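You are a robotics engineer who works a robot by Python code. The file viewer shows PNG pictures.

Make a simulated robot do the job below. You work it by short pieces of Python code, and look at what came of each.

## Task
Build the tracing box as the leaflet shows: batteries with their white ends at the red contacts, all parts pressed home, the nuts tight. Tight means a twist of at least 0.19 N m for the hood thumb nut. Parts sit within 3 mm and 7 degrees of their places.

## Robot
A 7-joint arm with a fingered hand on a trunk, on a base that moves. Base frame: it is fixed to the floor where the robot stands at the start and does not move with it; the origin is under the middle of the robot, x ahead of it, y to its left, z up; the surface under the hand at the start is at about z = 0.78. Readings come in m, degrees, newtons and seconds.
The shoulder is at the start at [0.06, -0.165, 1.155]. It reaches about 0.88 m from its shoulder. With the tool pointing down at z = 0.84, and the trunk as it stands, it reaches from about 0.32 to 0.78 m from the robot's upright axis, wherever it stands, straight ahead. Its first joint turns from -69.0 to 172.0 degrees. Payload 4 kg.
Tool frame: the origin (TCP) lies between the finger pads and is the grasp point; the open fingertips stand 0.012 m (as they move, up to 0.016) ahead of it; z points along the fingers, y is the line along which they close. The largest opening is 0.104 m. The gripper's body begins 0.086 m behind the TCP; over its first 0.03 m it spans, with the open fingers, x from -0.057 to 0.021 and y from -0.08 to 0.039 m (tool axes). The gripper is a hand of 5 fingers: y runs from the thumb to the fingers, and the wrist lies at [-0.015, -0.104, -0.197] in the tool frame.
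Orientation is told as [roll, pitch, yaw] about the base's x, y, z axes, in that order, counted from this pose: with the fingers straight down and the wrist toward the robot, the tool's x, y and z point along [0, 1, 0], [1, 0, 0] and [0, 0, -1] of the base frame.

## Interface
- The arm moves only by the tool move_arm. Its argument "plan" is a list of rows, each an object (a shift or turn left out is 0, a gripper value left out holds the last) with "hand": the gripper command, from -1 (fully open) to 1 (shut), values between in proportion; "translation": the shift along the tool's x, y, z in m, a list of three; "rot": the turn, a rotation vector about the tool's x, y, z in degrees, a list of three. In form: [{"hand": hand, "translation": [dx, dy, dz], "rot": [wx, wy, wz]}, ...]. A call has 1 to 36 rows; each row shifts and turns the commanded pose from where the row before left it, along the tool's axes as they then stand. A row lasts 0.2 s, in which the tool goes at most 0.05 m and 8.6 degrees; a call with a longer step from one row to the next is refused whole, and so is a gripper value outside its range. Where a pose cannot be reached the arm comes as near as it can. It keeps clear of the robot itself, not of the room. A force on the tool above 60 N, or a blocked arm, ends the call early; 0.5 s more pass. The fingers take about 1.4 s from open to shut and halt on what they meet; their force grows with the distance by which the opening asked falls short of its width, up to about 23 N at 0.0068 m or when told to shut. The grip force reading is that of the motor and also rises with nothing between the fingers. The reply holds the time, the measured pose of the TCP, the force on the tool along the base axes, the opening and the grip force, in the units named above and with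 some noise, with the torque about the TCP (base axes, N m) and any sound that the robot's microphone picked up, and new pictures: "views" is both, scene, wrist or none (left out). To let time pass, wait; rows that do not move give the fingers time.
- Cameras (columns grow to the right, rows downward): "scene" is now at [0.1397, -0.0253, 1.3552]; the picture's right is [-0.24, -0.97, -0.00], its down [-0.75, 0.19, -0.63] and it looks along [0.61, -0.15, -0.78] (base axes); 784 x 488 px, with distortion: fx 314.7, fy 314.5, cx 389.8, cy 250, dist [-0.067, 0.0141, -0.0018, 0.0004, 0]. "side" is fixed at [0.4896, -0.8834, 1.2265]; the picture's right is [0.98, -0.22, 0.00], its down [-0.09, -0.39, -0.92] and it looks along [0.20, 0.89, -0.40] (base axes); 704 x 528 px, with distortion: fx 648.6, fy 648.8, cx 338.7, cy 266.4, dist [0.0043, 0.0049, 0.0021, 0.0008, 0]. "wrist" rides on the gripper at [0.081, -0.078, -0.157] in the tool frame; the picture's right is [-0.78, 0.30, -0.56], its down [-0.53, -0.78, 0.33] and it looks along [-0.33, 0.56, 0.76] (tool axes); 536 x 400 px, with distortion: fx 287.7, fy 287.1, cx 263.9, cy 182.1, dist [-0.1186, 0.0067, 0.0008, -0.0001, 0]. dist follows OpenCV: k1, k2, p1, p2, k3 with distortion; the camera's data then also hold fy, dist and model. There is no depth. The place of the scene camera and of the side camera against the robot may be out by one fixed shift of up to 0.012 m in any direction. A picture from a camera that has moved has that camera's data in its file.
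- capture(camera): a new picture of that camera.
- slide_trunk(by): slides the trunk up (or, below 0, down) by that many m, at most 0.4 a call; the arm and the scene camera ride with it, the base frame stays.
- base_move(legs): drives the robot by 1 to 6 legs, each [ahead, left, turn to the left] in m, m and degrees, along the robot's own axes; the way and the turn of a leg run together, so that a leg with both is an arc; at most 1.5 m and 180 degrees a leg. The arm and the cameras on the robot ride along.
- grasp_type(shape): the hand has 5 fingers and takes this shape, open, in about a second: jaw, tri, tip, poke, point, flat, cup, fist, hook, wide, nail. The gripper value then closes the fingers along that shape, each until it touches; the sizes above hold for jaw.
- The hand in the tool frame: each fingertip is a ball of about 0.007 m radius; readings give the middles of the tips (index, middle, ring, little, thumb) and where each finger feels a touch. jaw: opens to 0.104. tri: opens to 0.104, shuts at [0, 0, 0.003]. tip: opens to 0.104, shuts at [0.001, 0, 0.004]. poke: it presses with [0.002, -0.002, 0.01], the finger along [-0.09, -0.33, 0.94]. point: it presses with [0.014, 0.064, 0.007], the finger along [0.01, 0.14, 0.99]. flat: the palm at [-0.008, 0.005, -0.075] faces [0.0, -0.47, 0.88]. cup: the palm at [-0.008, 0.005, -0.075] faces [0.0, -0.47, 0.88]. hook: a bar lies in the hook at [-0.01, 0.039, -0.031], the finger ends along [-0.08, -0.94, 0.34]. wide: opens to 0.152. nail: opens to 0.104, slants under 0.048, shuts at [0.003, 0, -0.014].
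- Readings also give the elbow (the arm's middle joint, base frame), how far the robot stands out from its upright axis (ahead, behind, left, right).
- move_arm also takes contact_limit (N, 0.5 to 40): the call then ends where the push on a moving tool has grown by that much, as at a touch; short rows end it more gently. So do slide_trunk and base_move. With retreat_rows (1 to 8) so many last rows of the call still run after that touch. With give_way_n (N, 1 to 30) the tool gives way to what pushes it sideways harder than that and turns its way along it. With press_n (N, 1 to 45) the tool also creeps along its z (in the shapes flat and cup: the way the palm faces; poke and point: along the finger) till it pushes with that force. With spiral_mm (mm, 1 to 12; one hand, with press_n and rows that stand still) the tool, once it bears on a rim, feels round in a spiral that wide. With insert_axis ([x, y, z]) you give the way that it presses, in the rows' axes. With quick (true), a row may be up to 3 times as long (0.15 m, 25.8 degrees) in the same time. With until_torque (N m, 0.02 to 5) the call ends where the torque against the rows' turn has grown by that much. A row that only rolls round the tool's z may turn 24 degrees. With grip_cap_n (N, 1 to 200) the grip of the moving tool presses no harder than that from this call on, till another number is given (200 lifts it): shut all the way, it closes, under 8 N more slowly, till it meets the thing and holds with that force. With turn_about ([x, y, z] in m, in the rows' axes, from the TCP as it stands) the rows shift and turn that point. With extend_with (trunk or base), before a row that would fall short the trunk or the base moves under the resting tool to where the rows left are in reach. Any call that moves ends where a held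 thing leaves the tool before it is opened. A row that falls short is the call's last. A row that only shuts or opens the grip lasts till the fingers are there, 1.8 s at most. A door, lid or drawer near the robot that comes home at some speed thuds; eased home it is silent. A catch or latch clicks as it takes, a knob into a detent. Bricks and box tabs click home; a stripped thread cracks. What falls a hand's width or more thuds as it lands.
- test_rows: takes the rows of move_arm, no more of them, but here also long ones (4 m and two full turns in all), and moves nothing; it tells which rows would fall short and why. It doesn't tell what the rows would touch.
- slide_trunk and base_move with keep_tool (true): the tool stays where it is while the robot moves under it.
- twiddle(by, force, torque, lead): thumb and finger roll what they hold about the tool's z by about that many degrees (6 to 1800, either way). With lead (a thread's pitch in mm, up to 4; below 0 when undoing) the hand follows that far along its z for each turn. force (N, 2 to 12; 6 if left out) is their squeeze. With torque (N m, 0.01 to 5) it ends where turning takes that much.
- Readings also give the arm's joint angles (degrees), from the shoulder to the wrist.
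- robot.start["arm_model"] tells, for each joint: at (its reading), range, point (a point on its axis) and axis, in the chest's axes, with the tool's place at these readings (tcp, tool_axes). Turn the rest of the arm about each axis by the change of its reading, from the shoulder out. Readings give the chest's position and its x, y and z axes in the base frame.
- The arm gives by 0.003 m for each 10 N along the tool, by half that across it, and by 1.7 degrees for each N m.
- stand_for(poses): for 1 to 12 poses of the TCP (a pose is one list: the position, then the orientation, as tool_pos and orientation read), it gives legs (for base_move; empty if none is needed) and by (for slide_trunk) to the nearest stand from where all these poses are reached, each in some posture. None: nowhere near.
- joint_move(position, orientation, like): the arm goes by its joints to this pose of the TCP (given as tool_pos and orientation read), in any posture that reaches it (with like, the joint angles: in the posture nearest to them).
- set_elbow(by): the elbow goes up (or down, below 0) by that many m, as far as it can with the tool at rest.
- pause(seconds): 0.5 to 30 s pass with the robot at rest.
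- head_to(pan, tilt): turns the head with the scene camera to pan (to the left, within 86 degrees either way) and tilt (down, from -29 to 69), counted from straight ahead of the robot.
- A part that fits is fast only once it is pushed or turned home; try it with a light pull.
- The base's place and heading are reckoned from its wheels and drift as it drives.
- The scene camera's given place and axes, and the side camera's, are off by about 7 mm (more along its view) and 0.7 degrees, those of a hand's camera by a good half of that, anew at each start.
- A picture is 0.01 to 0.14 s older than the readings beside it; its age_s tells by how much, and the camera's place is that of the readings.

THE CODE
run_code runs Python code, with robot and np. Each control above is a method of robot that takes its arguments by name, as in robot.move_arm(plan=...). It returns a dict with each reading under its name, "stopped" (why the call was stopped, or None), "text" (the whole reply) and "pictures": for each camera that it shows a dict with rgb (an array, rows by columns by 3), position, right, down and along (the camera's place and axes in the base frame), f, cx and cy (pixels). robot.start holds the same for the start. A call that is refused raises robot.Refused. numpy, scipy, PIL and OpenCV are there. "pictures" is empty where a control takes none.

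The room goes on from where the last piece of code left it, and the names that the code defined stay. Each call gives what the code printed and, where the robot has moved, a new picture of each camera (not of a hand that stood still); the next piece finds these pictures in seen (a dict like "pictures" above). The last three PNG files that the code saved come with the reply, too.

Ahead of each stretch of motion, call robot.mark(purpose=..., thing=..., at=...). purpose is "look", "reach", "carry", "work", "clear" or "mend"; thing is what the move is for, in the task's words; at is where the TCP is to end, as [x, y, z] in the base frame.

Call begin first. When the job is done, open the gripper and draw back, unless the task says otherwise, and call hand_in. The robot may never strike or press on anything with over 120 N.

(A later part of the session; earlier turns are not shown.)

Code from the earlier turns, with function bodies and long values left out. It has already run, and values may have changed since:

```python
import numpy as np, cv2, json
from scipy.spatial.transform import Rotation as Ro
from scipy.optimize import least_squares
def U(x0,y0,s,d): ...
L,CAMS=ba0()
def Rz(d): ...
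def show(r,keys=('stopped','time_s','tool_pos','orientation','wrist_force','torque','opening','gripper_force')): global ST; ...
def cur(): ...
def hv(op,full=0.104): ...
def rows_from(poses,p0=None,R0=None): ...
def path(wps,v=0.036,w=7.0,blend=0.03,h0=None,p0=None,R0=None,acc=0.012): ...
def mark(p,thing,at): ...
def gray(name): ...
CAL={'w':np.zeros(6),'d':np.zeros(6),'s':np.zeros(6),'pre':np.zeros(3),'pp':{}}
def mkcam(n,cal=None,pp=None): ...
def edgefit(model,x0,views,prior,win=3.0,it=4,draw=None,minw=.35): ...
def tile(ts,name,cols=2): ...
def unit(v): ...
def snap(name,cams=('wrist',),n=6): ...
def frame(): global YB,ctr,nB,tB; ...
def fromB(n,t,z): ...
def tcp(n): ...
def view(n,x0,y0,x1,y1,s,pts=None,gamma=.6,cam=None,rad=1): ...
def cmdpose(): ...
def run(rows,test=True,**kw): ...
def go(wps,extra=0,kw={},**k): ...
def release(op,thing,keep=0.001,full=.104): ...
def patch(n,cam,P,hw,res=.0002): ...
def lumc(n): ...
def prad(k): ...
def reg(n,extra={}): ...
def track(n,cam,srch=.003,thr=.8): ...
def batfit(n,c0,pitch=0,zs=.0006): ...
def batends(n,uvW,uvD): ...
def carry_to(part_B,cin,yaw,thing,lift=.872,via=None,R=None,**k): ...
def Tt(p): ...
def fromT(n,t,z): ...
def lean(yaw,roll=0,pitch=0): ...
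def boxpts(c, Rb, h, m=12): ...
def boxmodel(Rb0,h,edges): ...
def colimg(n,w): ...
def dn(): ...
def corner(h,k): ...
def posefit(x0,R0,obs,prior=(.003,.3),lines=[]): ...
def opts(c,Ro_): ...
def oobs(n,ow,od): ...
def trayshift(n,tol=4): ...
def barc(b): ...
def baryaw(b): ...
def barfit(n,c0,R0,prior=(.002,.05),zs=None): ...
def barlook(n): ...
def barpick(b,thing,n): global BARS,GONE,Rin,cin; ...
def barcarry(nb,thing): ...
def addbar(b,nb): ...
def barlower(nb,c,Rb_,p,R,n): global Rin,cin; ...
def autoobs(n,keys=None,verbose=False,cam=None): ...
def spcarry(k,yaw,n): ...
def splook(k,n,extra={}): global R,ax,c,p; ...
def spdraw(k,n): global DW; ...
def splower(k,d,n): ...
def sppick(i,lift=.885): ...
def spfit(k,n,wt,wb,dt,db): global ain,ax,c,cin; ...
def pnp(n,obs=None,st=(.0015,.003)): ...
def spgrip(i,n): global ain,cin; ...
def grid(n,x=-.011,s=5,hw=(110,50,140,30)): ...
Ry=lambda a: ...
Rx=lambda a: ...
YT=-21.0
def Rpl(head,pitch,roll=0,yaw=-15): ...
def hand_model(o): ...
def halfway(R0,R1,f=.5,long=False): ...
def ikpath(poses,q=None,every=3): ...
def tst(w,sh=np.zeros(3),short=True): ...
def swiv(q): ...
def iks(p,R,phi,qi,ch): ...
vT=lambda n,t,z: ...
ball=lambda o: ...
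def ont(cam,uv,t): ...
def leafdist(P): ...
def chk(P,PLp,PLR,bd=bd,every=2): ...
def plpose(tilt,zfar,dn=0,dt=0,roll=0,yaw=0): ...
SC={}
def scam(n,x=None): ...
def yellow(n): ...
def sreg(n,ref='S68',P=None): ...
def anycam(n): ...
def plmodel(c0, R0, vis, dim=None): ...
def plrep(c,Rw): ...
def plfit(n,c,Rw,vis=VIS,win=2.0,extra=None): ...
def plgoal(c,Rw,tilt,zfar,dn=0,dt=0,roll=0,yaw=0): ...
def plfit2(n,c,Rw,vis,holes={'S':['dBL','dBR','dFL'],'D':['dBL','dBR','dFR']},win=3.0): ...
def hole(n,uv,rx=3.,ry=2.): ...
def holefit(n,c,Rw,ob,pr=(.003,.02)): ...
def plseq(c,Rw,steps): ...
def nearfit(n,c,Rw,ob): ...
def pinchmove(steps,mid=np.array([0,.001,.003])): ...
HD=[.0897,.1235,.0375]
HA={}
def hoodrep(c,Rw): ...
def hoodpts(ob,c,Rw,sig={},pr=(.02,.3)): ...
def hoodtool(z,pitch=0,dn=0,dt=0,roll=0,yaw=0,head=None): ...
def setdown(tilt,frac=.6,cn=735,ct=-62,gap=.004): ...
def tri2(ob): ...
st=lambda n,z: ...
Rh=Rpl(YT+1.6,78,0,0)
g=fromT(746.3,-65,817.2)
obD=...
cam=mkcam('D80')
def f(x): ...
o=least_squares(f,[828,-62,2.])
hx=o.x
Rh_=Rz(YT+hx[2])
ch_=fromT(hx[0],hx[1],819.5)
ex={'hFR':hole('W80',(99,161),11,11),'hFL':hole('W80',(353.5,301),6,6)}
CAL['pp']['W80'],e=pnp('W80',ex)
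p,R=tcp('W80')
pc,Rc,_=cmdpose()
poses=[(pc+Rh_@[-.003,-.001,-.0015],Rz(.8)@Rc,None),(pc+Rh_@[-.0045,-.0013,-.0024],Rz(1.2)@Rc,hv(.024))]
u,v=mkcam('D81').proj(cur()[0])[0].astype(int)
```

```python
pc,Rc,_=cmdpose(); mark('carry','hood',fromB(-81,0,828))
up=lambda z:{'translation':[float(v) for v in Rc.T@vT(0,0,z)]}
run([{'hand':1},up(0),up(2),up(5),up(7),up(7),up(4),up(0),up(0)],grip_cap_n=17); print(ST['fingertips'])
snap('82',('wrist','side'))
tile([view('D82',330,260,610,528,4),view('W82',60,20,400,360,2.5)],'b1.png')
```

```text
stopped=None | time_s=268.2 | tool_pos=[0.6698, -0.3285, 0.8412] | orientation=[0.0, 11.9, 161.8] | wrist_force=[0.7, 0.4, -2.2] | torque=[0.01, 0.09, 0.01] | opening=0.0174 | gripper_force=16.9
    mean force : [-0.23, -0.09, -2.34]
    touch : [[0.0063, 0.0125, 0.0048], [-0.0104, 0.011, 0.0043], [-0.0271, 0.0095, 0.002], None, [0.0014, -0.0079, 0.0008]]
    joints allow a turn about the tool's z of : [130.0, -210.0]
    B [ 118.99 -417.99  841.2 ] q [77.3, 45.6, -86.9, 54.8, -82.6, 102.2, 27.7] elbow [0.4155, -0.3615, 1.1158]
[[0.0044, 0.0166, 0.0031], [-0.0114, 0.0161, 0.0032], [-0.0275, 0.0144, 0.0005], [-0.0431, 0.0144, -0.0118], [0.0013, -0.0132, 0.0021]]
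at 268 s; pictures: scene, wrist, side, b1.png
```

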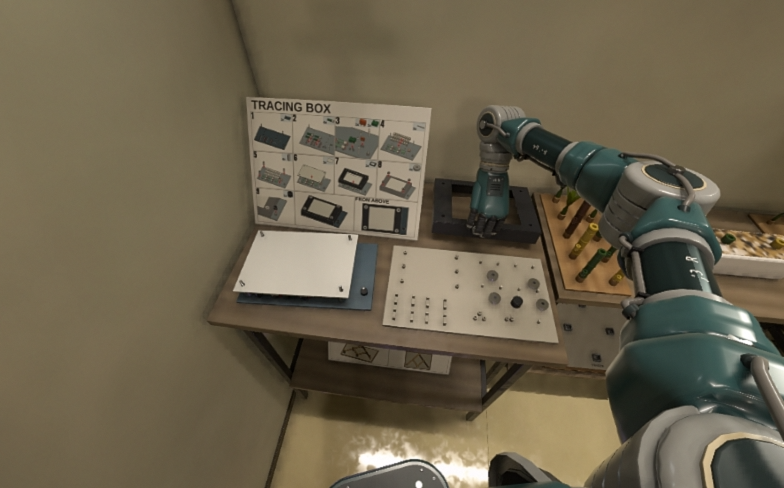

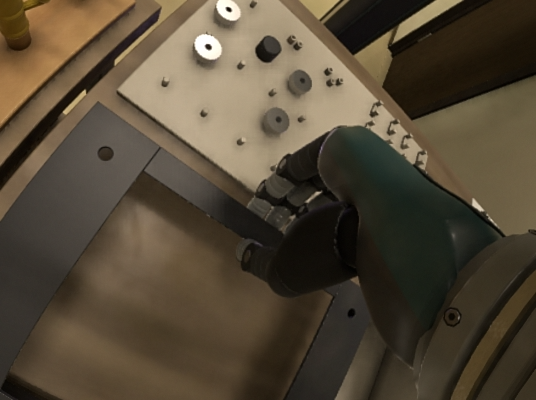

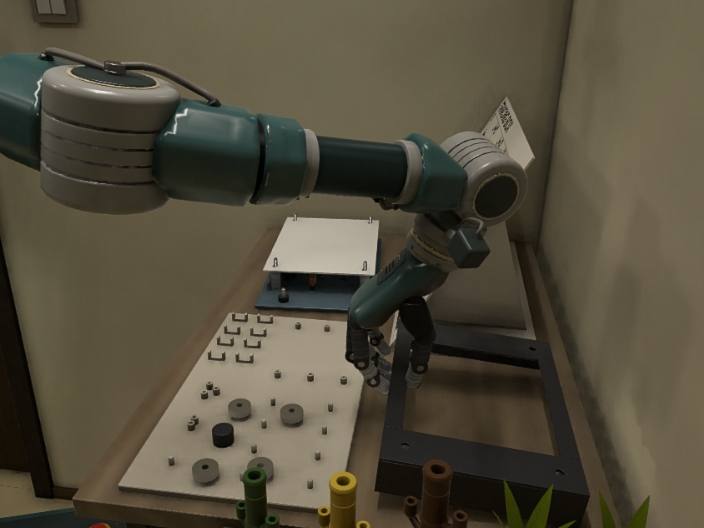

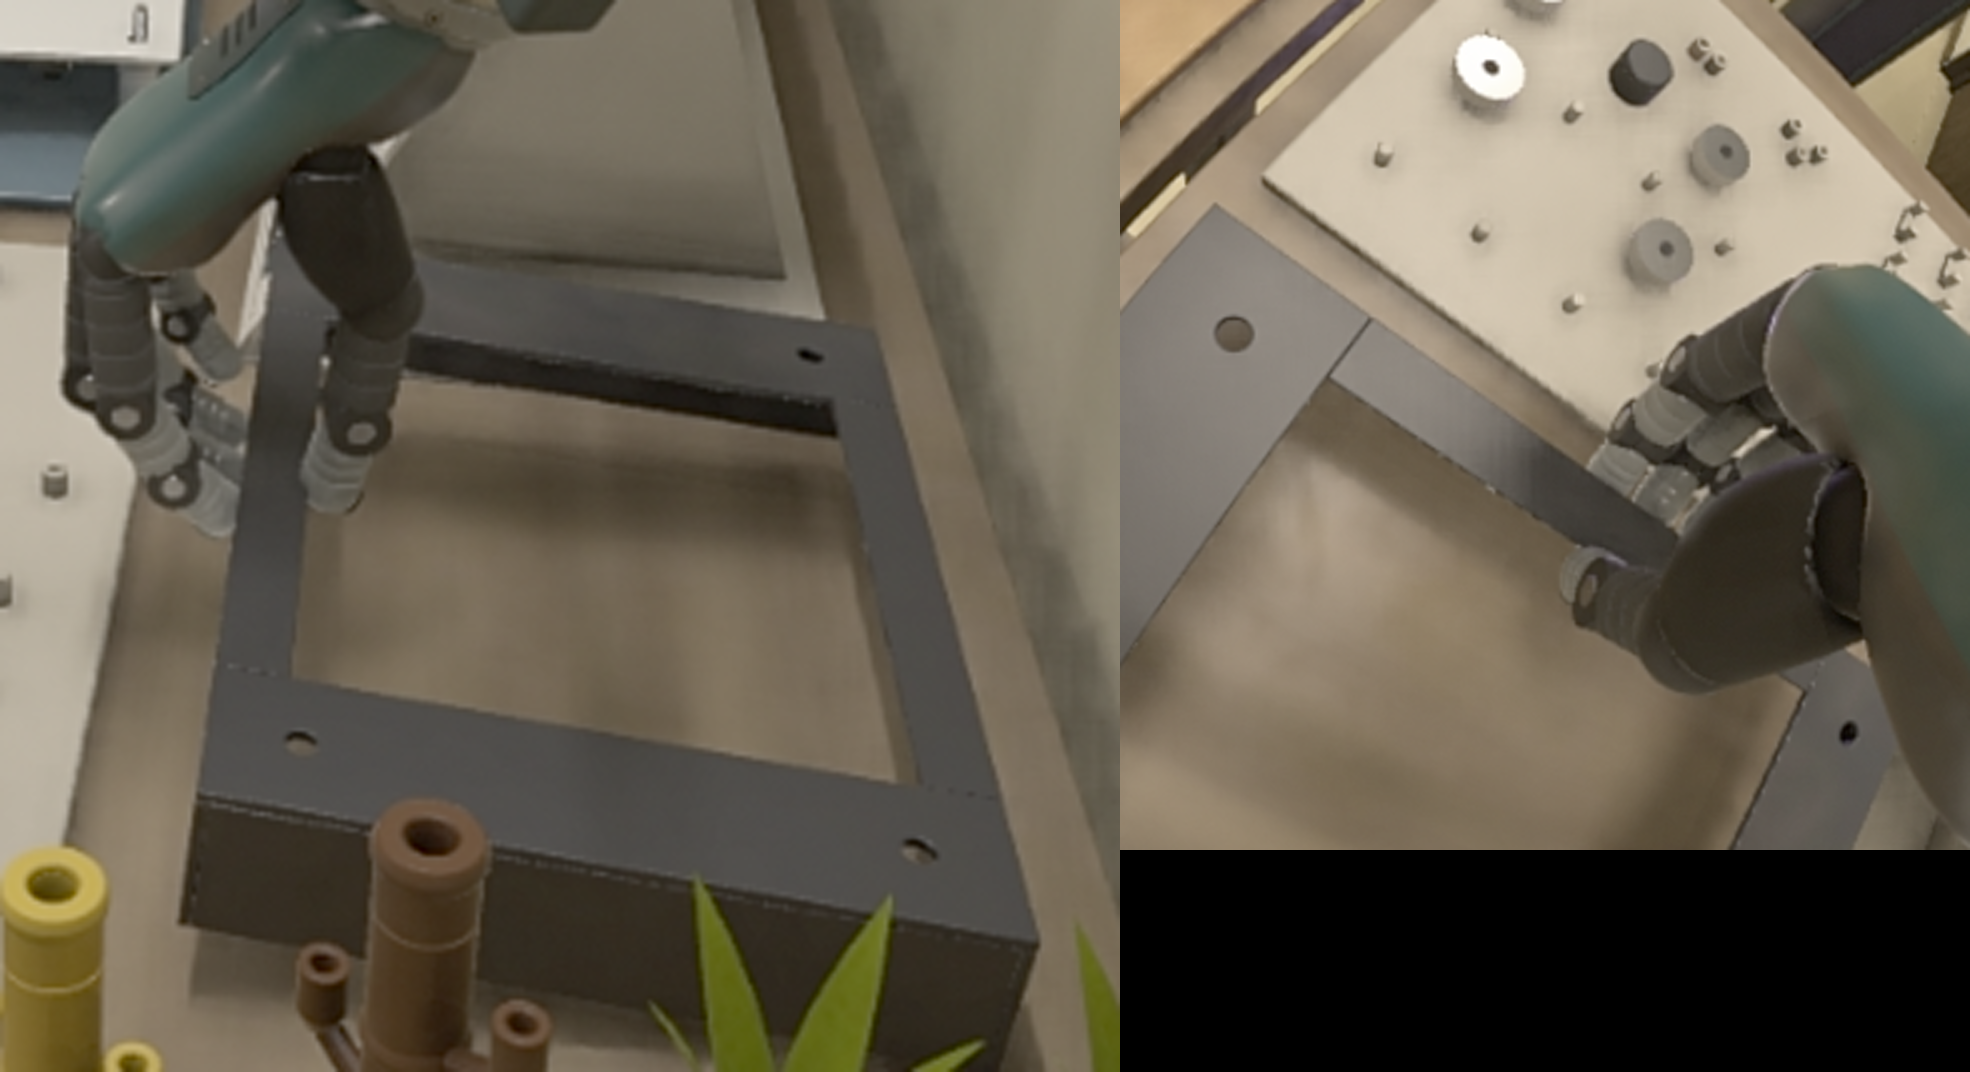

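```python
ob={'D82':U(330,260,4,dict(oFR=(199,793),oBR=(1040,941),oBL=(875,330),bFR=(181,923),hFR=(302,742),hBR=(919,851),hBL=(810,354),wBL=(832,398),wBR=(923,785),wFR=(291,677))),
    'W82':dict(hFR=hole('W82',(105.5,153.5),11,11),hFL=hole('W82',(351,313),6,6),**U(60,20,2.5,dict(oFR=(1216-1120,205),wFR=(1329-1120,376),wFL=(1806-1120,693))))}
ob['W82']['hFR']=U(60,20,2.5,dict(a=(1234-1120,334)))['a']
CAL['pp']['W82']=CAL['pp']['W80']*.5
ch_,Rh_=hoodpts(ob,fromT(822,-65,835),Rz(YT),{'W':1.})
print(Tt(ch_),Ro.from_matrix(Rz(YT).T@Rh_).as_euler('ZYX',degrees=True))
p,R=tcp('W82')
for f in ST['fingertips']+[[0,0,0]]: print((Rh_.T@(p+R@np.array(f)-ch_)*1e3).round(1))
for i in range(5):
    q=robot.capture(camera='side'); print(q.get('torque'),q.get('wrist_force'),q.get('time_s'),end='; ')
```

```text
D82 {'oFR': [-0.2, -0.5], 'oBR': [0.2, -0.5], 'oBL': [0.2, -0.3], 'bFR': [-0.4, -0.7], 'hFR': [0.1, 0.9], 'hBR': [0.4, 0.4], 'hBL': [-0.1, -0.0], 'wBL': [0.4, 0.3], 'wBR': [-0.1, -0.2], 'wFR': [-0.0, -0.1]}
W82 {'hFR': [0.3, -0.5], 'hFL': [0.2, -0.8], 'oFR': [1.6, 0.6], 'wFR': [0.9, 0.7], 'wFL': [-0.3, -1.8]}
centre [ 198.37 -424.16  837.2 ] yaw,pitch(far down),roll(left up) [-3.78  4.85  0.99]
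   FL hole(under)-stud [ 204.99 -419.49    4.23]  skirt [ 114.38 -294.22  809.55]
   FR hole(under)-stud [ 191.22 -419.59    0.67]  skirt [  97.75 -540.62  805.28]
   BL hole(under)-stud [ 204.91 -428.02   -7.26]  skirt [ 292.75 -305.99  794.4 ]
   BR hole(under)-stud [ 191.04 -428.32  -10.82]  skirt [ 276.13 -552.39  790.13]
[822.65 -67.57 837.2 ] [0.0063 4.846  0.9939]
[-93.8  -4.5  -9.2]
[-94.1  11.3  -9.5]
[-94.   27.5  -6.8]
[-98.3  43.2   4.6]
[-65.8   0.2   0.3]
[-79.    0.8  -1.6]
None None None; None None None; None None None; None None None; None None None;
at 268 s; pictures: none, as the robot has not moved
```

```python
pc,Rc,_=cmdpose(); HDp=Rc.T@(ch_-pc); HDR=Rc.T@Rh_
def hoodT(n,t,z,head,pitch=0):
    Rw=Rz(head)@Ry(pitch); Rt=Rw@HDR.T; return fromT(n,t,z)-Rt@HDp,Rt
w=[hoodT(805,-72,885,YT),hoodT(650,-65,905,YT),hoodT(610,90,905,YT+2),hoodtool(905,dt=-20),hoodtool(884)]
P=path(w,p0=pc,R0=Rc,v=.030,w=3,blend=.06,acc=.006); print(len(P))
hb=np.array([[x,y,z] for x in np.linspace(-HD[0],HD[0],7) for y in np.linspace(-HD[1],HD[1],9) for z in(0,-HD[2])])
chk(P,HDp,HDR,hb,2)
run(rows_from(P,pc,Rc)+[{'translation':[0,0,0]}]*3,grip_cap_n=19); print(ST['fingertips'])
snap('83',('wrist','side','scene')); sreg('S83','S75',[L['shaft'],L['cFR'],L['trFL'],fromT(515,112,795),fromT(552,45,795),fromT(552,112,795),fromT(515,45,795),L['cFL']])
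PW=np.array([fromB(0,0,884)+Rz(YB)@v for v in HA.values()])
tile([view('S83',195,180,405,320,7,pts=PW,cam=scam('S83'))],'b1.png'); tile([view('D83',240,170,410,310,8,pts=PW)],'b2.png'); tile([view('W83',0,50,420,400,3,pts=PW)],'b3.png')
```

```text
27
0 [741. -67. 844.] leaf 37 zmin 795 tmax 56 nmax 911
2 [732. -69. 865.] leaf 39 zmin 824 tmax 54 nmax 902
4 [696. -70. 885.] leaf 41 zmin 851 tmax 53 nmax 866
6 [639. -67. 893.] leaf 39 zmin 859 tmax 55 nmax 809
8 [588. -56. 899.] leaf 28 zmin 865 tmax 67 nmax 758
10 [558. -19. 901.] leaf 39 zmin 867 tmax 106 nmax 730
12 [543.  37. 902.] leaf 53 zmin 868 tmax 163 nmax 716
14 [532.  93. 902.] leaf 61 zmin 868 tmax 222 nmax 706
16 [526. 151. 902.] leaf 64 zmin 868 tmax 281 nmax 702
18 [523. 209. 902.] leaf 63 zmin 868 tmax 340 nmax 700
20 [520. 266. 902.] leaf 65 zmin 868 tmax 399 nmax 698
22 [518. 310. 901.] leaf 66 zmin 867 tmax 444 nmax 696
24 [517. 332. 888.] leaf 60 zmin 853 tmax 465 nmax 695
26 [516. 338. 881.] leaf 57 zmin 846 tmax 472 nmax 694
stopped=None | time_s=274.9 | tool_pos=[0.6033, 0.131, 0.8802] | orientation=[1.3, 16.8, 165.6] | wrist_force=[-1.1, 0.2, -3.1] | torque=[0.03, 0.14, 0.0] | opening=0.0169 | gripper_force=19.0
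    mean force : [-0.11, -0.14, -2.01]
    touch : [[0.0062, 0.0121, 0.0046], [-0.0105, 0.0114, 0.0055], [-0.0277, 0.01, 0.0019], None, [0.0, -0.0076, 0.0019]]
    joints allow a turn about the tool's z of : [80.0, -280.0]
    B [-80.54   1.23 880.2 ] q [79.5, 6.1, -86.9, 73.5, -80.9, 92.9, 82.4] elbow [0.5028, -0.1487, 1.1112]
[[0.0059, 0.0161, 0.0035], [-0.0114, 0.0161, 0.0032], [-0.028, 0.0154, -0.0007], [-0.0431, 0.0144, -0.0118], [0.0, -0.013, 0.0017]]
S83 patches 1 shift [ 0.05 -0.19] sd [0. 0.]
at 275 s; pictures: scene, wrist, side, b1.png, b2.png, b3.png
```

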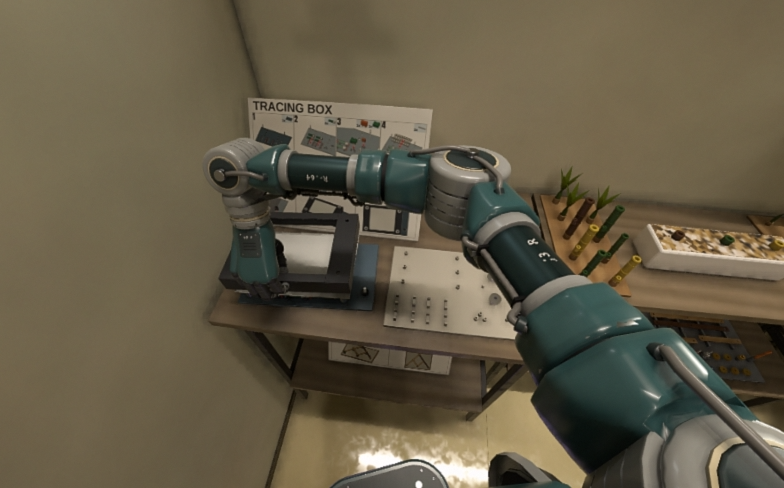

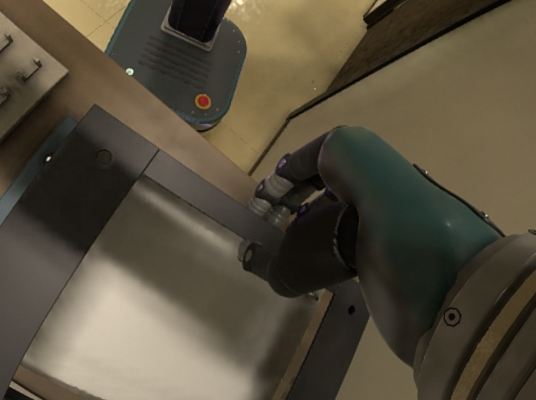

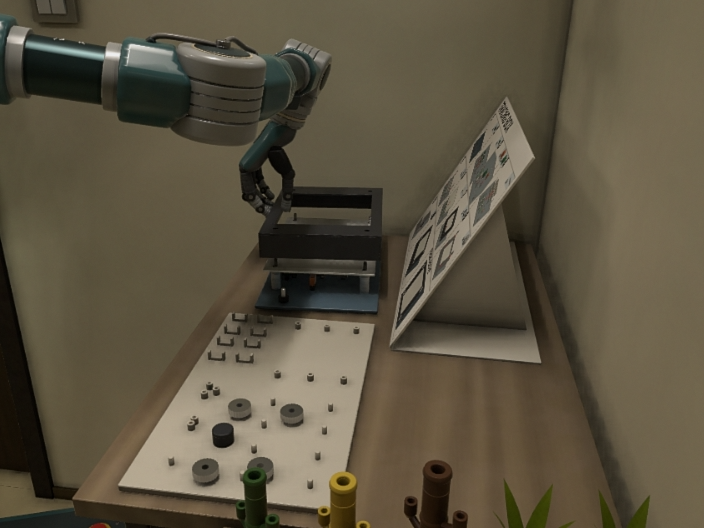

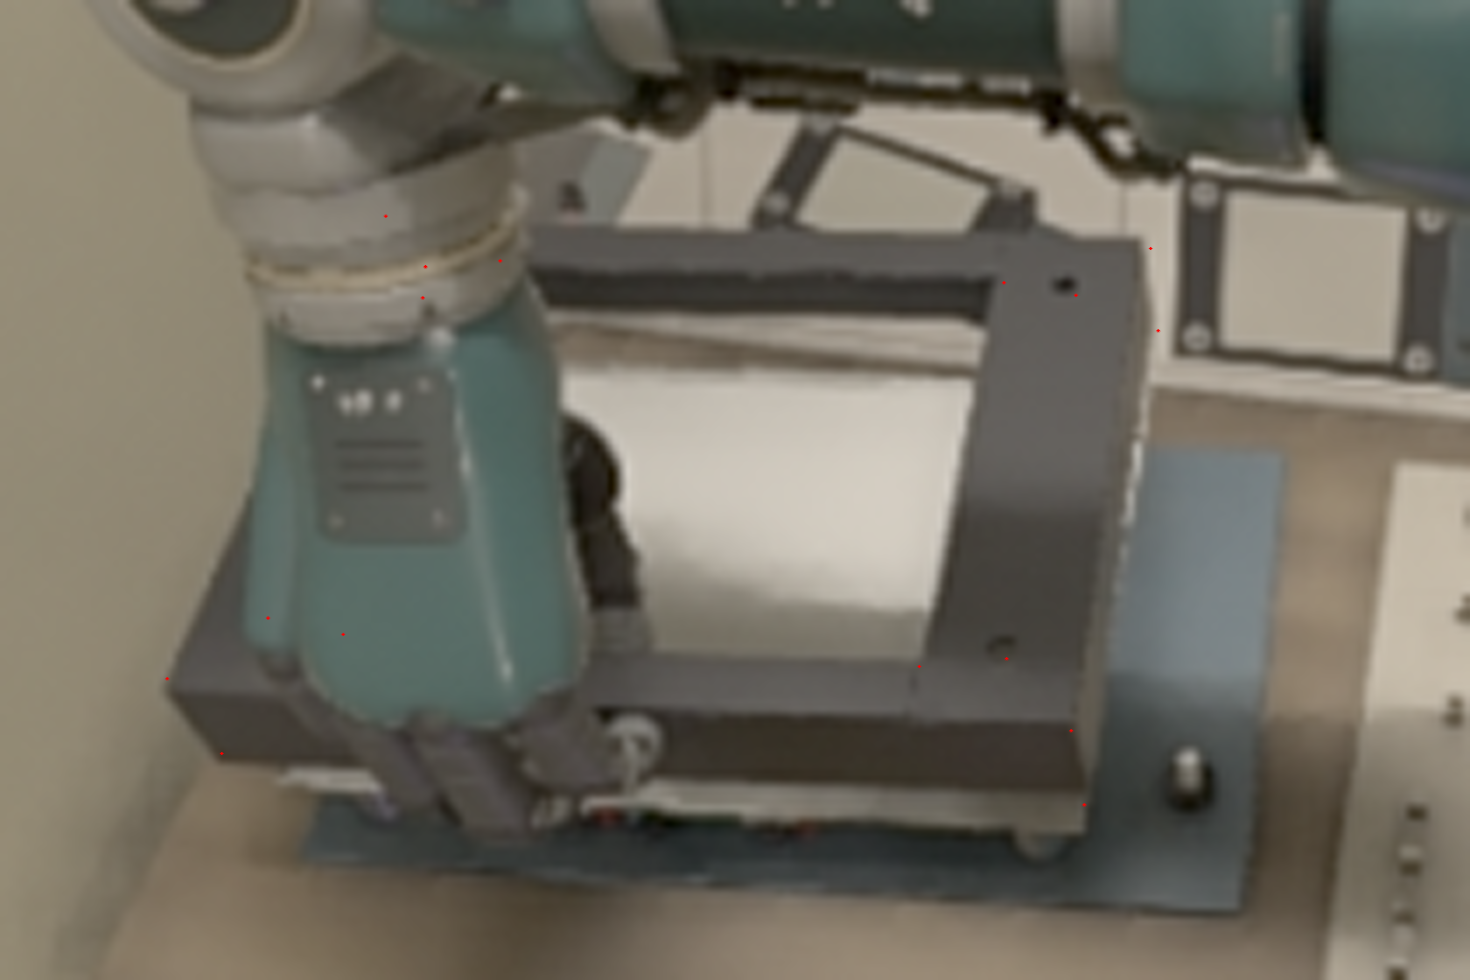

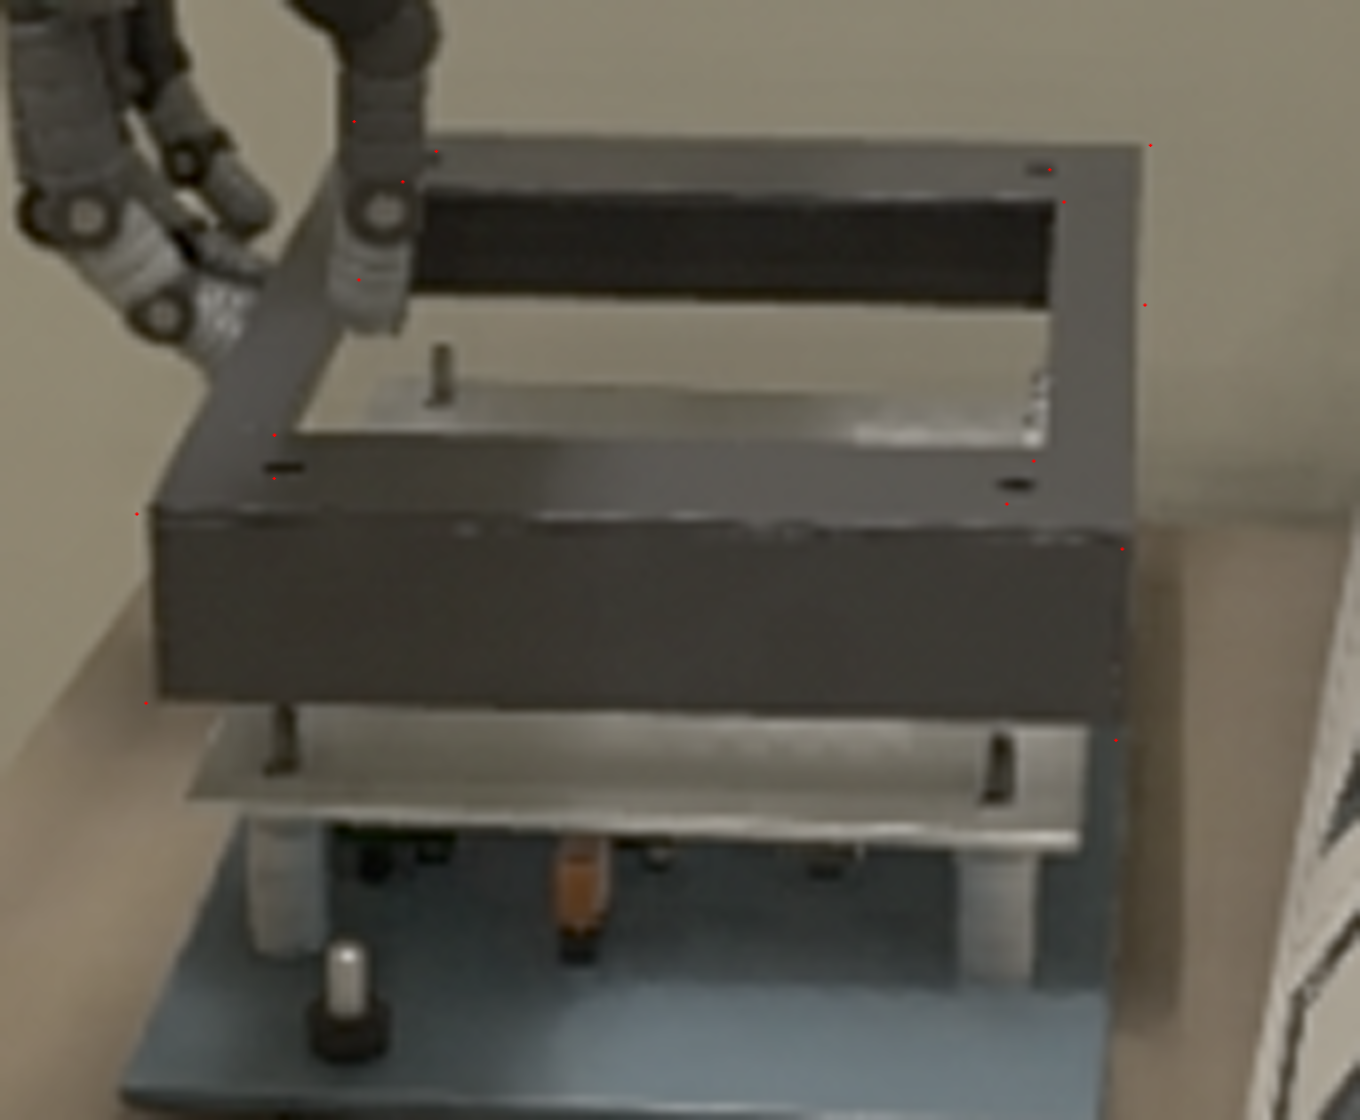

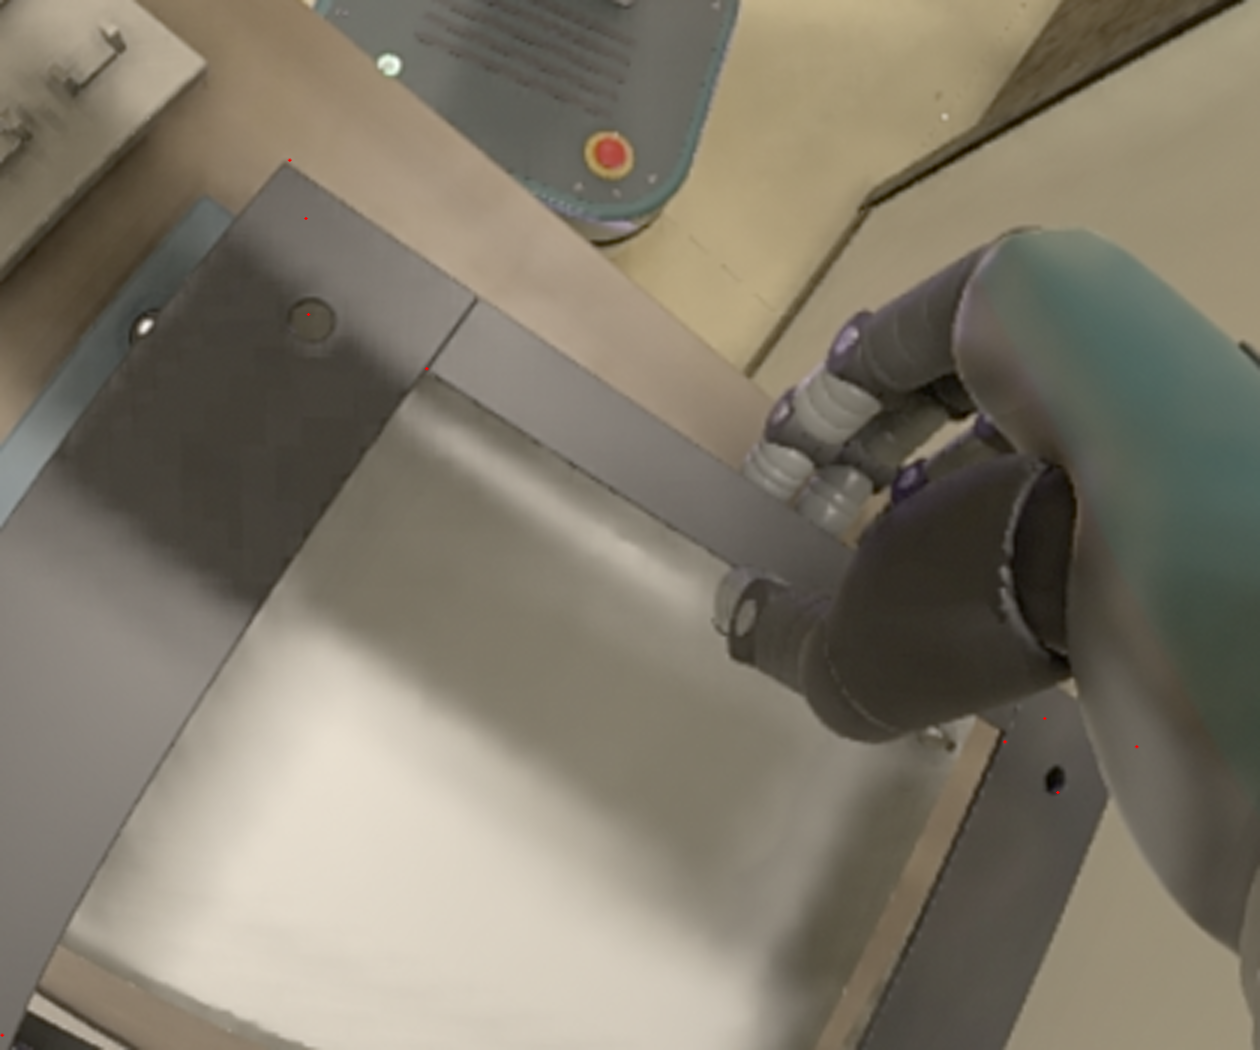

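```python
def hpt(k,d):
    sx=-1 if k[1]=='F' else 1; sy=1 if k[2]=='L' else -1
    return {'o':np.array([sx*d[0],sy*d[1],0]),'b':np.array([sx*d[0],sy*d[1],-d[2]]),'w':np.array([sx*d[3],sy*d[4],0]),'i':np.array([sx*(d[0]-.0025),sy*(d[1]-.0025),-d[2]]),'u':np.array([sx*d[3],sy*d[4],-.003])}[k[0]]
HDIM=[.0897,.1235,.0375,.072,.080]
def hmodel(c0,R0,vis):
    def m(x,cam,n):
        d=HDIM if len(x)==6 else x[6:]; Rw=Ro.from_rotvec(x[3:6]).as_matrix()@R0; c=c0+x[:3]; P=[];N=[];T=[]
        for a,b,u0,u1 in vis[n]:
            A,Bq=hpt(a,d),hpt(b,d); tv=unit(Bq-A); ln=np.linalg.norm(hpt(a,HDIM)-hpt(b,HDIM))
            for u in np.linspace(u0,u1,max(5,int((u1-u0)*ln/.007))):
                q=c+Rw@(A+(Bq-A)*u); P.append(q); T.append(Rw@tv); N.append(unit(np.cross(Rw@tv,q-cam.t)))
        return np.array(P),np.array(N),np.array(T)
    return m
def lg(n): return np.log(gray(n)+12)*60
SC['S83']=SC['S75'].copy()
visF={'D75':[('oFL','oFR',.2,.95),('oBL','oBR',.05,.95),('oFL','oBL',.15,.85),('wFL','wFR',.15,.95),('wBL','wBR',.15,.95),('wFR','wBR',.35,.95),('oFR','bFR',.15,.85),('bFR','bBR',.02,.12)],
      'W76':[('oFR','oFL',.03,.4),('wFR','wFL',.05,.35),('wFR','wBR',.05,.7),('oFR','oBR',.05,.35),('wFL','wBL',.1,.55),('oFL','oBL',.25,.6)]}
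c0=fromT(822.1,-74.8,819.5)
x,e=edgefit(hmodel(c0,Rz(YT-.15),visF),[0]*6+HDIM,[(n,anycam(n),gray(n),0) for n in visF],[.001,.001,.0002,.001,.001,.005]+[.002]*5,draw='b1.png',win=2.5); print((x*1e3).round(2),e)
ob={'D83':U(240,170,8,dict(oFR=(150,506),oBR=(1133,530),oBL=(1142,146),bFR=(159,698),bBR=(1124,724),hFR=(284,467),hBR=(1015,484),hBL=(1041,169),wFR=(296,433),wBR=(1043,449),wBL=(1056,199))),
    'S83':U(195,180,7,dict(oFL=(166,690),bFL=(220,759),oFR=(1073,720),bFR=(1086,790),oBR=(1143,239),hBR=(1064,285),hFR=(1002,645),wFR=(922,659),wBR=(995,277)))}
ch_,Rh_=hoodpts(ob,fromB(0,0,884),Rz(YB))
```

```text
[  0.26   0.16  -0.22  -0.17   6.    -1.67  90.01 124.85  39.26  72.22  81.43] 0.08447816963247719
D83 {'oFR': [-0.2, -0.3], 'oBR': [0.3, -0.1], 'oBL': [-0.2, -0.1], 'bFR': [-0.2, -0.5], 'bBR': [0.7, -0.3], 'hFR': [0.1, 0.2], 'hBR': [0.4, 0.4], 'hBL': [0.1, -0.0], 'wFR': [-1.7, -0.8], 'wBR': [-0.1, -0.3], 'wBL': [0.2, 0.1]}
S83 {'oFL': [-0.1, -0.2], 'bFL': [0.3, 0.6], 'oFR': [-0.4, -0.0], 'bFR': [-0.0, 0.6], 'oBR': [-0.5, -0.2], 'hBR': [0.3, 0.2], 'hFR': [0.3, 0.7], 'wFR': [-0.7, 0.0], 'wBR': [-0.2, -0.3]}
centre [  0.09   1.71 884.47] yaw,pitch(far down),roll(left up) [ 1.04 -0.13 -0.82]
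   FL hole(under)-stud [-2.26  0.81 42.34]  skirt [-91.73 123.01 845.  ]
   FR hole(under)-stud [ 1.57  0.27 45.29]  skirt [ -87.26 -123.92  848.54]
   BL hole(under)-stud [-1.58  3.68 42.65]  skirt [ 87.64 126.27 845.41]
   BR hole(under)-stud [ 2.15  2.94 45.61]  skirt [  92.11 -120.67  848.96]
at 275 s; pictures: b1.png
```

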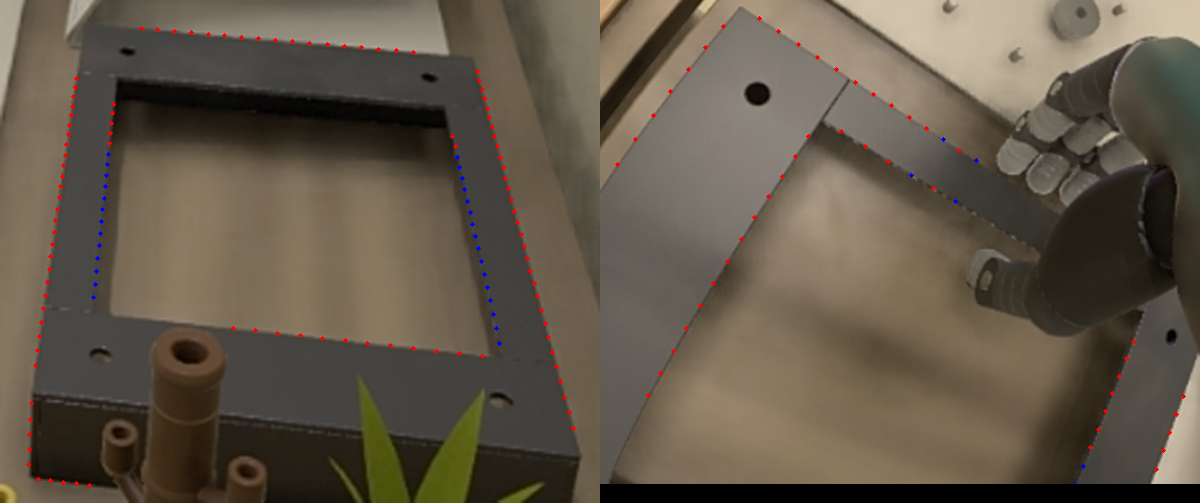

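```python
HDIM=[.090,.124,.038,.072,.081]; HD=HDIM[:3]
for k in list(HA):
    if k[0]!='h': HA[k]=hpt(k,HDIM)
VH={'D':[('oFL','oBL',.2,.95),('oBL','oBR',.05,.95),('oFR','bFR',.1,.9),('oBR','bBR',.05,.5),('bFR','bBR',.2,.85),('wFR','wBR',.05,.8),('oFL','oFR',.65,.95),('iFL','iBL',.2,.85)],
    'S':[('oFL','bFL',.1,.9),('oFL','oBL',.03,.3),('bFL','bFR',.55,.95),('oBR','oBL',.03,.1),('oBR','oBL',.25,.45),('wFR','wBR',.1,.7),('wFR','wFL',.05,.4)]}
def hfit(n,c,Rw,vis=VH,win=2.):
    v={k+n:vis[k] for k in vis}
    x,e=edgefit(hmodel(c,Rw,v),[0]*6,[(k,anycam(k),gray(k),0) for k in v],[.002]*3+[.02]*3,draw='b1.png',win=win)
    c=c+x[:3]; Rw=Ro.from_rotvec(x[3:]).as_matrix()@Rw; print('edge res',round(e,2)); hoodrep(c,Rw); return c,Rw
ch1,Rh1=hoodpts(ob,ch_,Rh_)
ch2,Rh2=hfit('83',ch1,Rh1)
```

```text
D83 {'oFR': [-0.4, -0.3], 'oBR': [0.6, -0.1], 'oBL': [-0.0, -0.1], 'bFR': [-0.3, -0.2], 'bBR': [0.9, 0.0], 'hFR': [0.1, 0.1], 'hBR': [0.4, 0.3], 'hBL': [0.1, 0.0], 'wFR': [-1.8, -0.6], 'wBR': [-0.1, -0.3], 'wBL': [0.3, -0.1]}
S83 {'oFL': [-0.4, 0.0], 'bFL': [0.1, 0.9], 'oFR': [-0.3, 0.1], 'bFR': [0.1, 0.8], 'oBR': [-0.4, -0.3], 'hBR': [0.2, 0.1], 'hFR': [0.2, 0.6], 'wFR': [-0.3, 0.0], 'wBR': [0.1, -0.3]}
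centre [  0.11   2.   884.4 ] yaw,pitch(far down),roll(left up) [ 1.04 -0.17 -0.91]
   FL hole(under)-stud [-2.24  1.09 42.06]  skirt [-92.   123.71 844.16]
   FR hole(under)-stud [ 1.6   0.55 45.35]  skirt [ -87.49 -124.21  848.12]
   BL hole(under)-stud [-1.56  3.97 42.46]  skirt [ 87.97 127.   844.7 ]
   BR hole(under)-stud [ 2.18  3.23 45.75]  skirt [  92.48 -120.93  848.66]
edge res 0.1
centre [ -0.11   1.75 884.06] yaw,pitch(far down),roll(left up) [ 1.01 -0.32 -0.87]
   FL hole(under)-stud [-2.39  0.89 41.62]  skirt [-92.05 123.56 843.69]
   FR hole(under)-stud [ 1.32  0.35 44.74]  skirt [ -87.7  -124.37  847.44]
   BL hole(under)-stud [-1.71  3.68 42.39]  skirt [ 87.92 126.73 844.7 ]
   BR hole(under)-stud [ 1.89  2.94 45.5 ]  skirt [  92.26 -121.2   848.45]
at 275 s; pictures: b1.png
```

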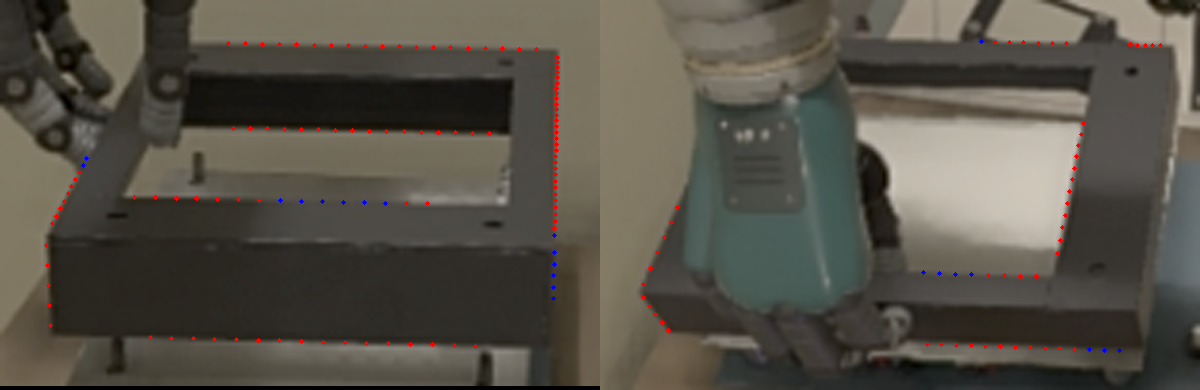

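```python
def hgoal(c,Rw,z,pitch=0,dn=0,dt=0):
    pc,Rc,_=cmdpose(); Rg_=Rz(YB)@Ry(pitch); cg=fromB(dn,dt,z); Q=Rg_@Rw.T; return cg+Q@(pc-c),Q@Rc,cg,Rg_
pg_,Rg2,cg,Rg_=hgoal((ch1+ch2)/2,halfway(Rh1,Rh2),866)
go([(pg_+[0,0,.008],Rg2),(pg_,Rg2)],v=.007,w=1,acc=.003,extra=2)
snap('84',('wrist','side','scene')); sreg('S84','S83',[L['shaft'],L['cFR'],L['trFL'],fromT(515,112,795),fromT(552,45,795),fromT(552,112,795),fromT(515,45,795),L['cBR'],L['trBL']])
ch2,Rh2=hfit('84',cg,Rg_,{'D':VH['D'][:-1],'S':VH['S']},2.5)
PW=np.array([ch2+Rh2@v for v in HA.values()])
tile([view('S84',205,200,385,320,5,pts=PW,cam=scam('S84')),view('D84',245,185,400,310,6,pts=PW)],'b2.png')
```

```text
stopped=None | time_s=276.5 | tool_pos=[0.6042, 0.1309, 0.8641] | orientation=[0.4, 16.5, 164.9] | wrist_force=[-0.8, 0.0, -1.1] | torque=[0.04, 0.11, 0.0] | opening=0.0169 | gripper_force=19.0
    mean force : [-0.11, -0.02, -1.76]
    touch : [[0.0059, 0.0118, 0.0051], [-0.011, 0.0113, 0.0051], [-0.028, 0.0096, 0.0012], None, [-0.0005, -0.0076, 0.0007]]
    joints allow a turn about the tool's z of : [80.0, -280.0]
    B [-79.65   1.4  864.1 ] q [77.8, 6.6, -87.4, 73.2, -81.9, 90.9, 81.6] elbow [0.5009, -0.1481, 1.1008]
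S84 patches 9 shift [-0.01  0.06] sd [0.05 0.08]
edge res 0.12
centre [  0.49   0.55 865.9 ] yaw,pitch(far down),roll(left up) [ 0.37 -0.16  0.02]
   FL hole(under)-stud [-0.67  0.51 25.24]  skirt [-90.2  123.98 827.69]
   FR hole(under)-stud [ 0.77 -0.08 25.16]  skirt [ -88.6  -124.01  827.59]
   BL hole(under)-stud [ 0.03  1.79 25.63]  skirt [ 89.79 125.15 828.21]
   BR hole(under)-stud [ 1.36  1.   25.55]  skirt [  91.4  -122.85  828.1 ]
at 277 s; pictures: scene, wrist, side, b1.png, b2.png
```

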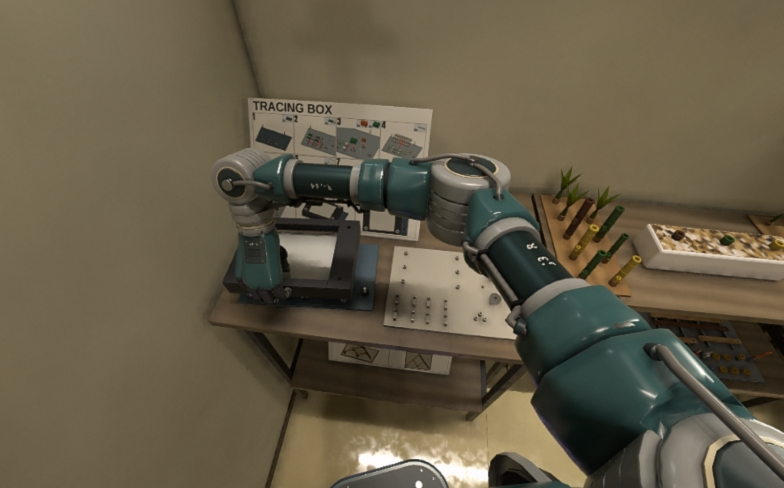

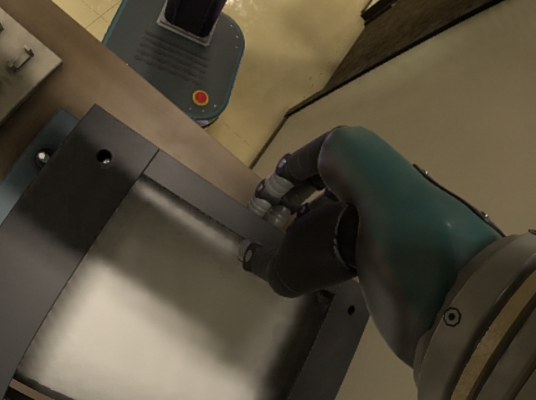

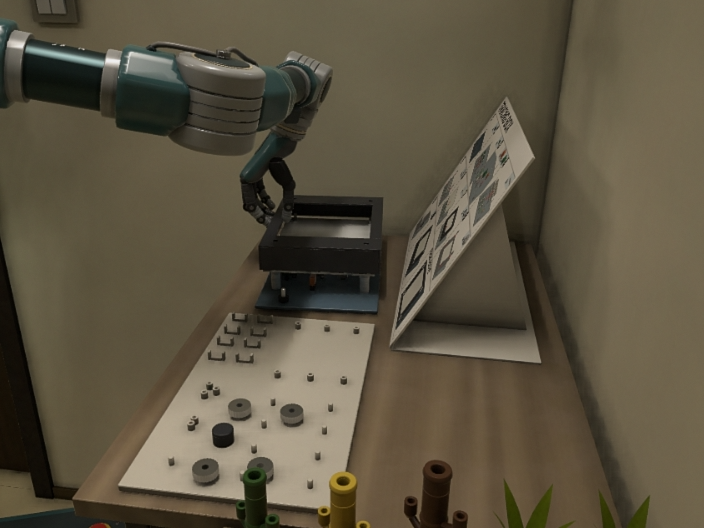

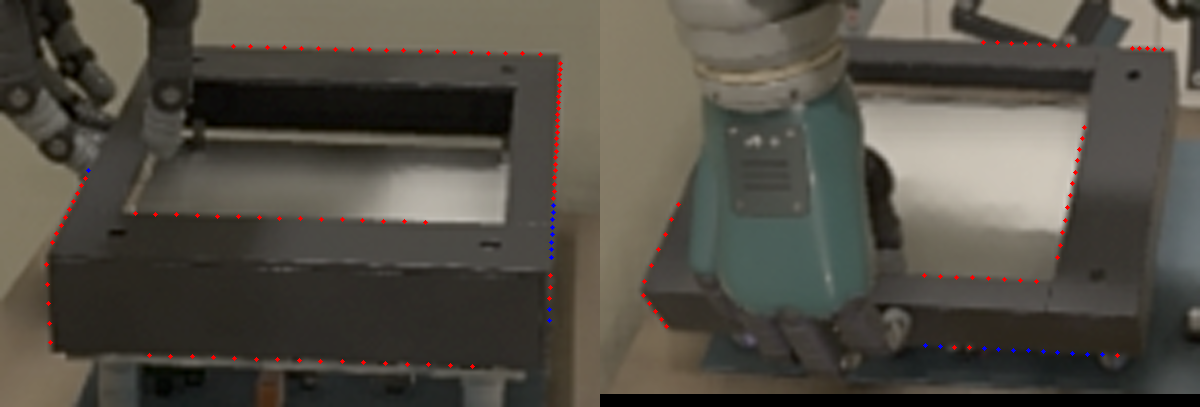

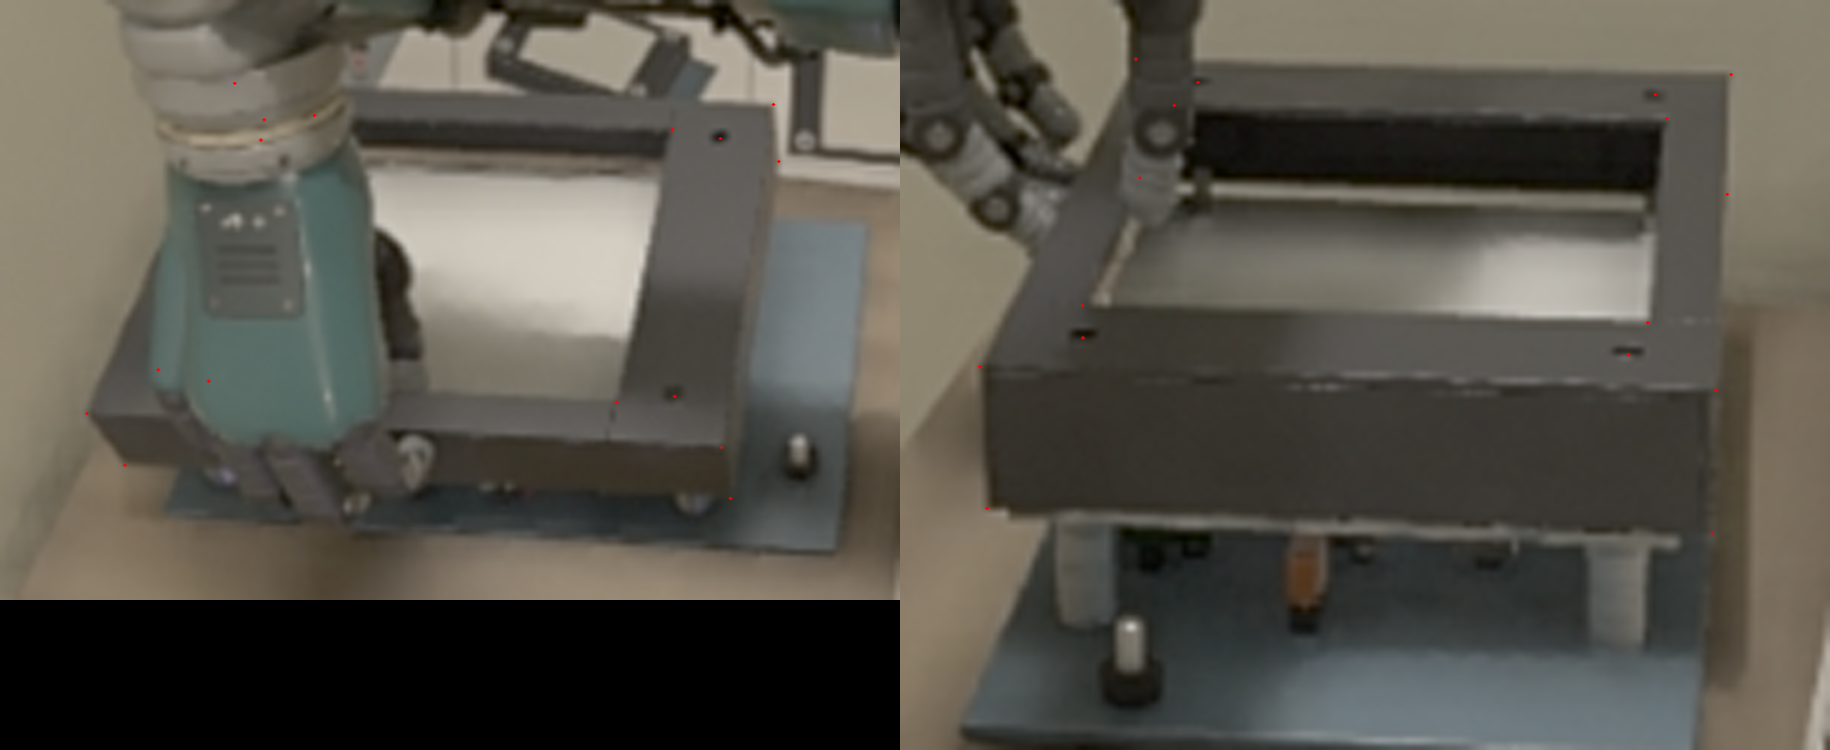

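```python
pg_,Rg2,cg,Rg_=hgoal(ch2,Rh2,843,dn=-.2); pc,Rc,_=cmdpose()
poses=[(pg_+[0,0,z*1e-3],Rg2,None) for z in (22,20,18,15,11,7,3.5,1,0)]
run(rows_from(poses,pc,Rc)+[{'translation':[0,0,0]}]*2)
snap('85',('wrist','side','scene')); sreg('S85','S84',[L['shaft'],L['cFR'],L['trFL'],fromT(515,112,795),fromT(552,45,795),fromT(552,112,795),fromT(515,45,795),L['cBR'],L['trBL']])
ch2,Rh2=hfit('85',cg,Rg_,{'D':VH['D'][:-1],'S':VH['S']},2.5)
PW=np.array([ch2+Rh2@v for v in HA.values()])
tile([view('D85',245,195,400,315,6,pts=PW),view('W85',80,130,130,180,14,gamma=.45),view('W85',330,290,375,335,14,gamma=.45)],'b2.png')
```

```text
stopped=None | time_s=278.8 | tool_pos=[0.6026, 0.1314, 0.8403] | orientation=[0.3, 16.3, 164.3] | wrist_force=[0.8, 0.9, -1.9] | torque=[0.04, 0.15, 0.0] | opening=0.0169 | gripper_force=19.0
    mean force : [-0.18, -0.32, -2.11]
    touch : [[0.0063, 0.0113, 0.0047], [-0.0111, 0.0117, 0.0045], [-0.0266, 0.01, 0.0014], None, [0.0, -0.0077, 0.0011]]
    joints allow a turn about the tool's z of : [80.0, -280.0]
    B [-81.33   1.41 840.3 ] q [75.9, 6.4, -88.5, 72.3, -83.2, 89.0, 81.0] elbow [0.4988, -0.15, 1.0895]
S85 patches 9 shift [-0.02  0.05] sd [0.06 0.16]
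edge res 0.05
centre [ -0.86  -1.55 842.95] yaw,pitch(far down),roll(left up) [-0.82 -0.08  0.13]
   FL hole(under)-stud [ 0.12 -0.18  2.59]  skirt [-89.02 123.81 805.1 ]
   FR hole(under)-stud [-2.73 -0.76  2.13]  skirt [ -92.58 -124.16  804.55]
   BL hole(under)-stud [ 0.81 -1.73  2.78]  skirt [ 90.96 121.23 805.36]
   BR hole(under)-stud [-2.14 -2.51  2.32]  skirt [  87.4  -126.74  804.8 ]
at 279 s; pictures: scene, wrist, side, b1.png, b2.png
```

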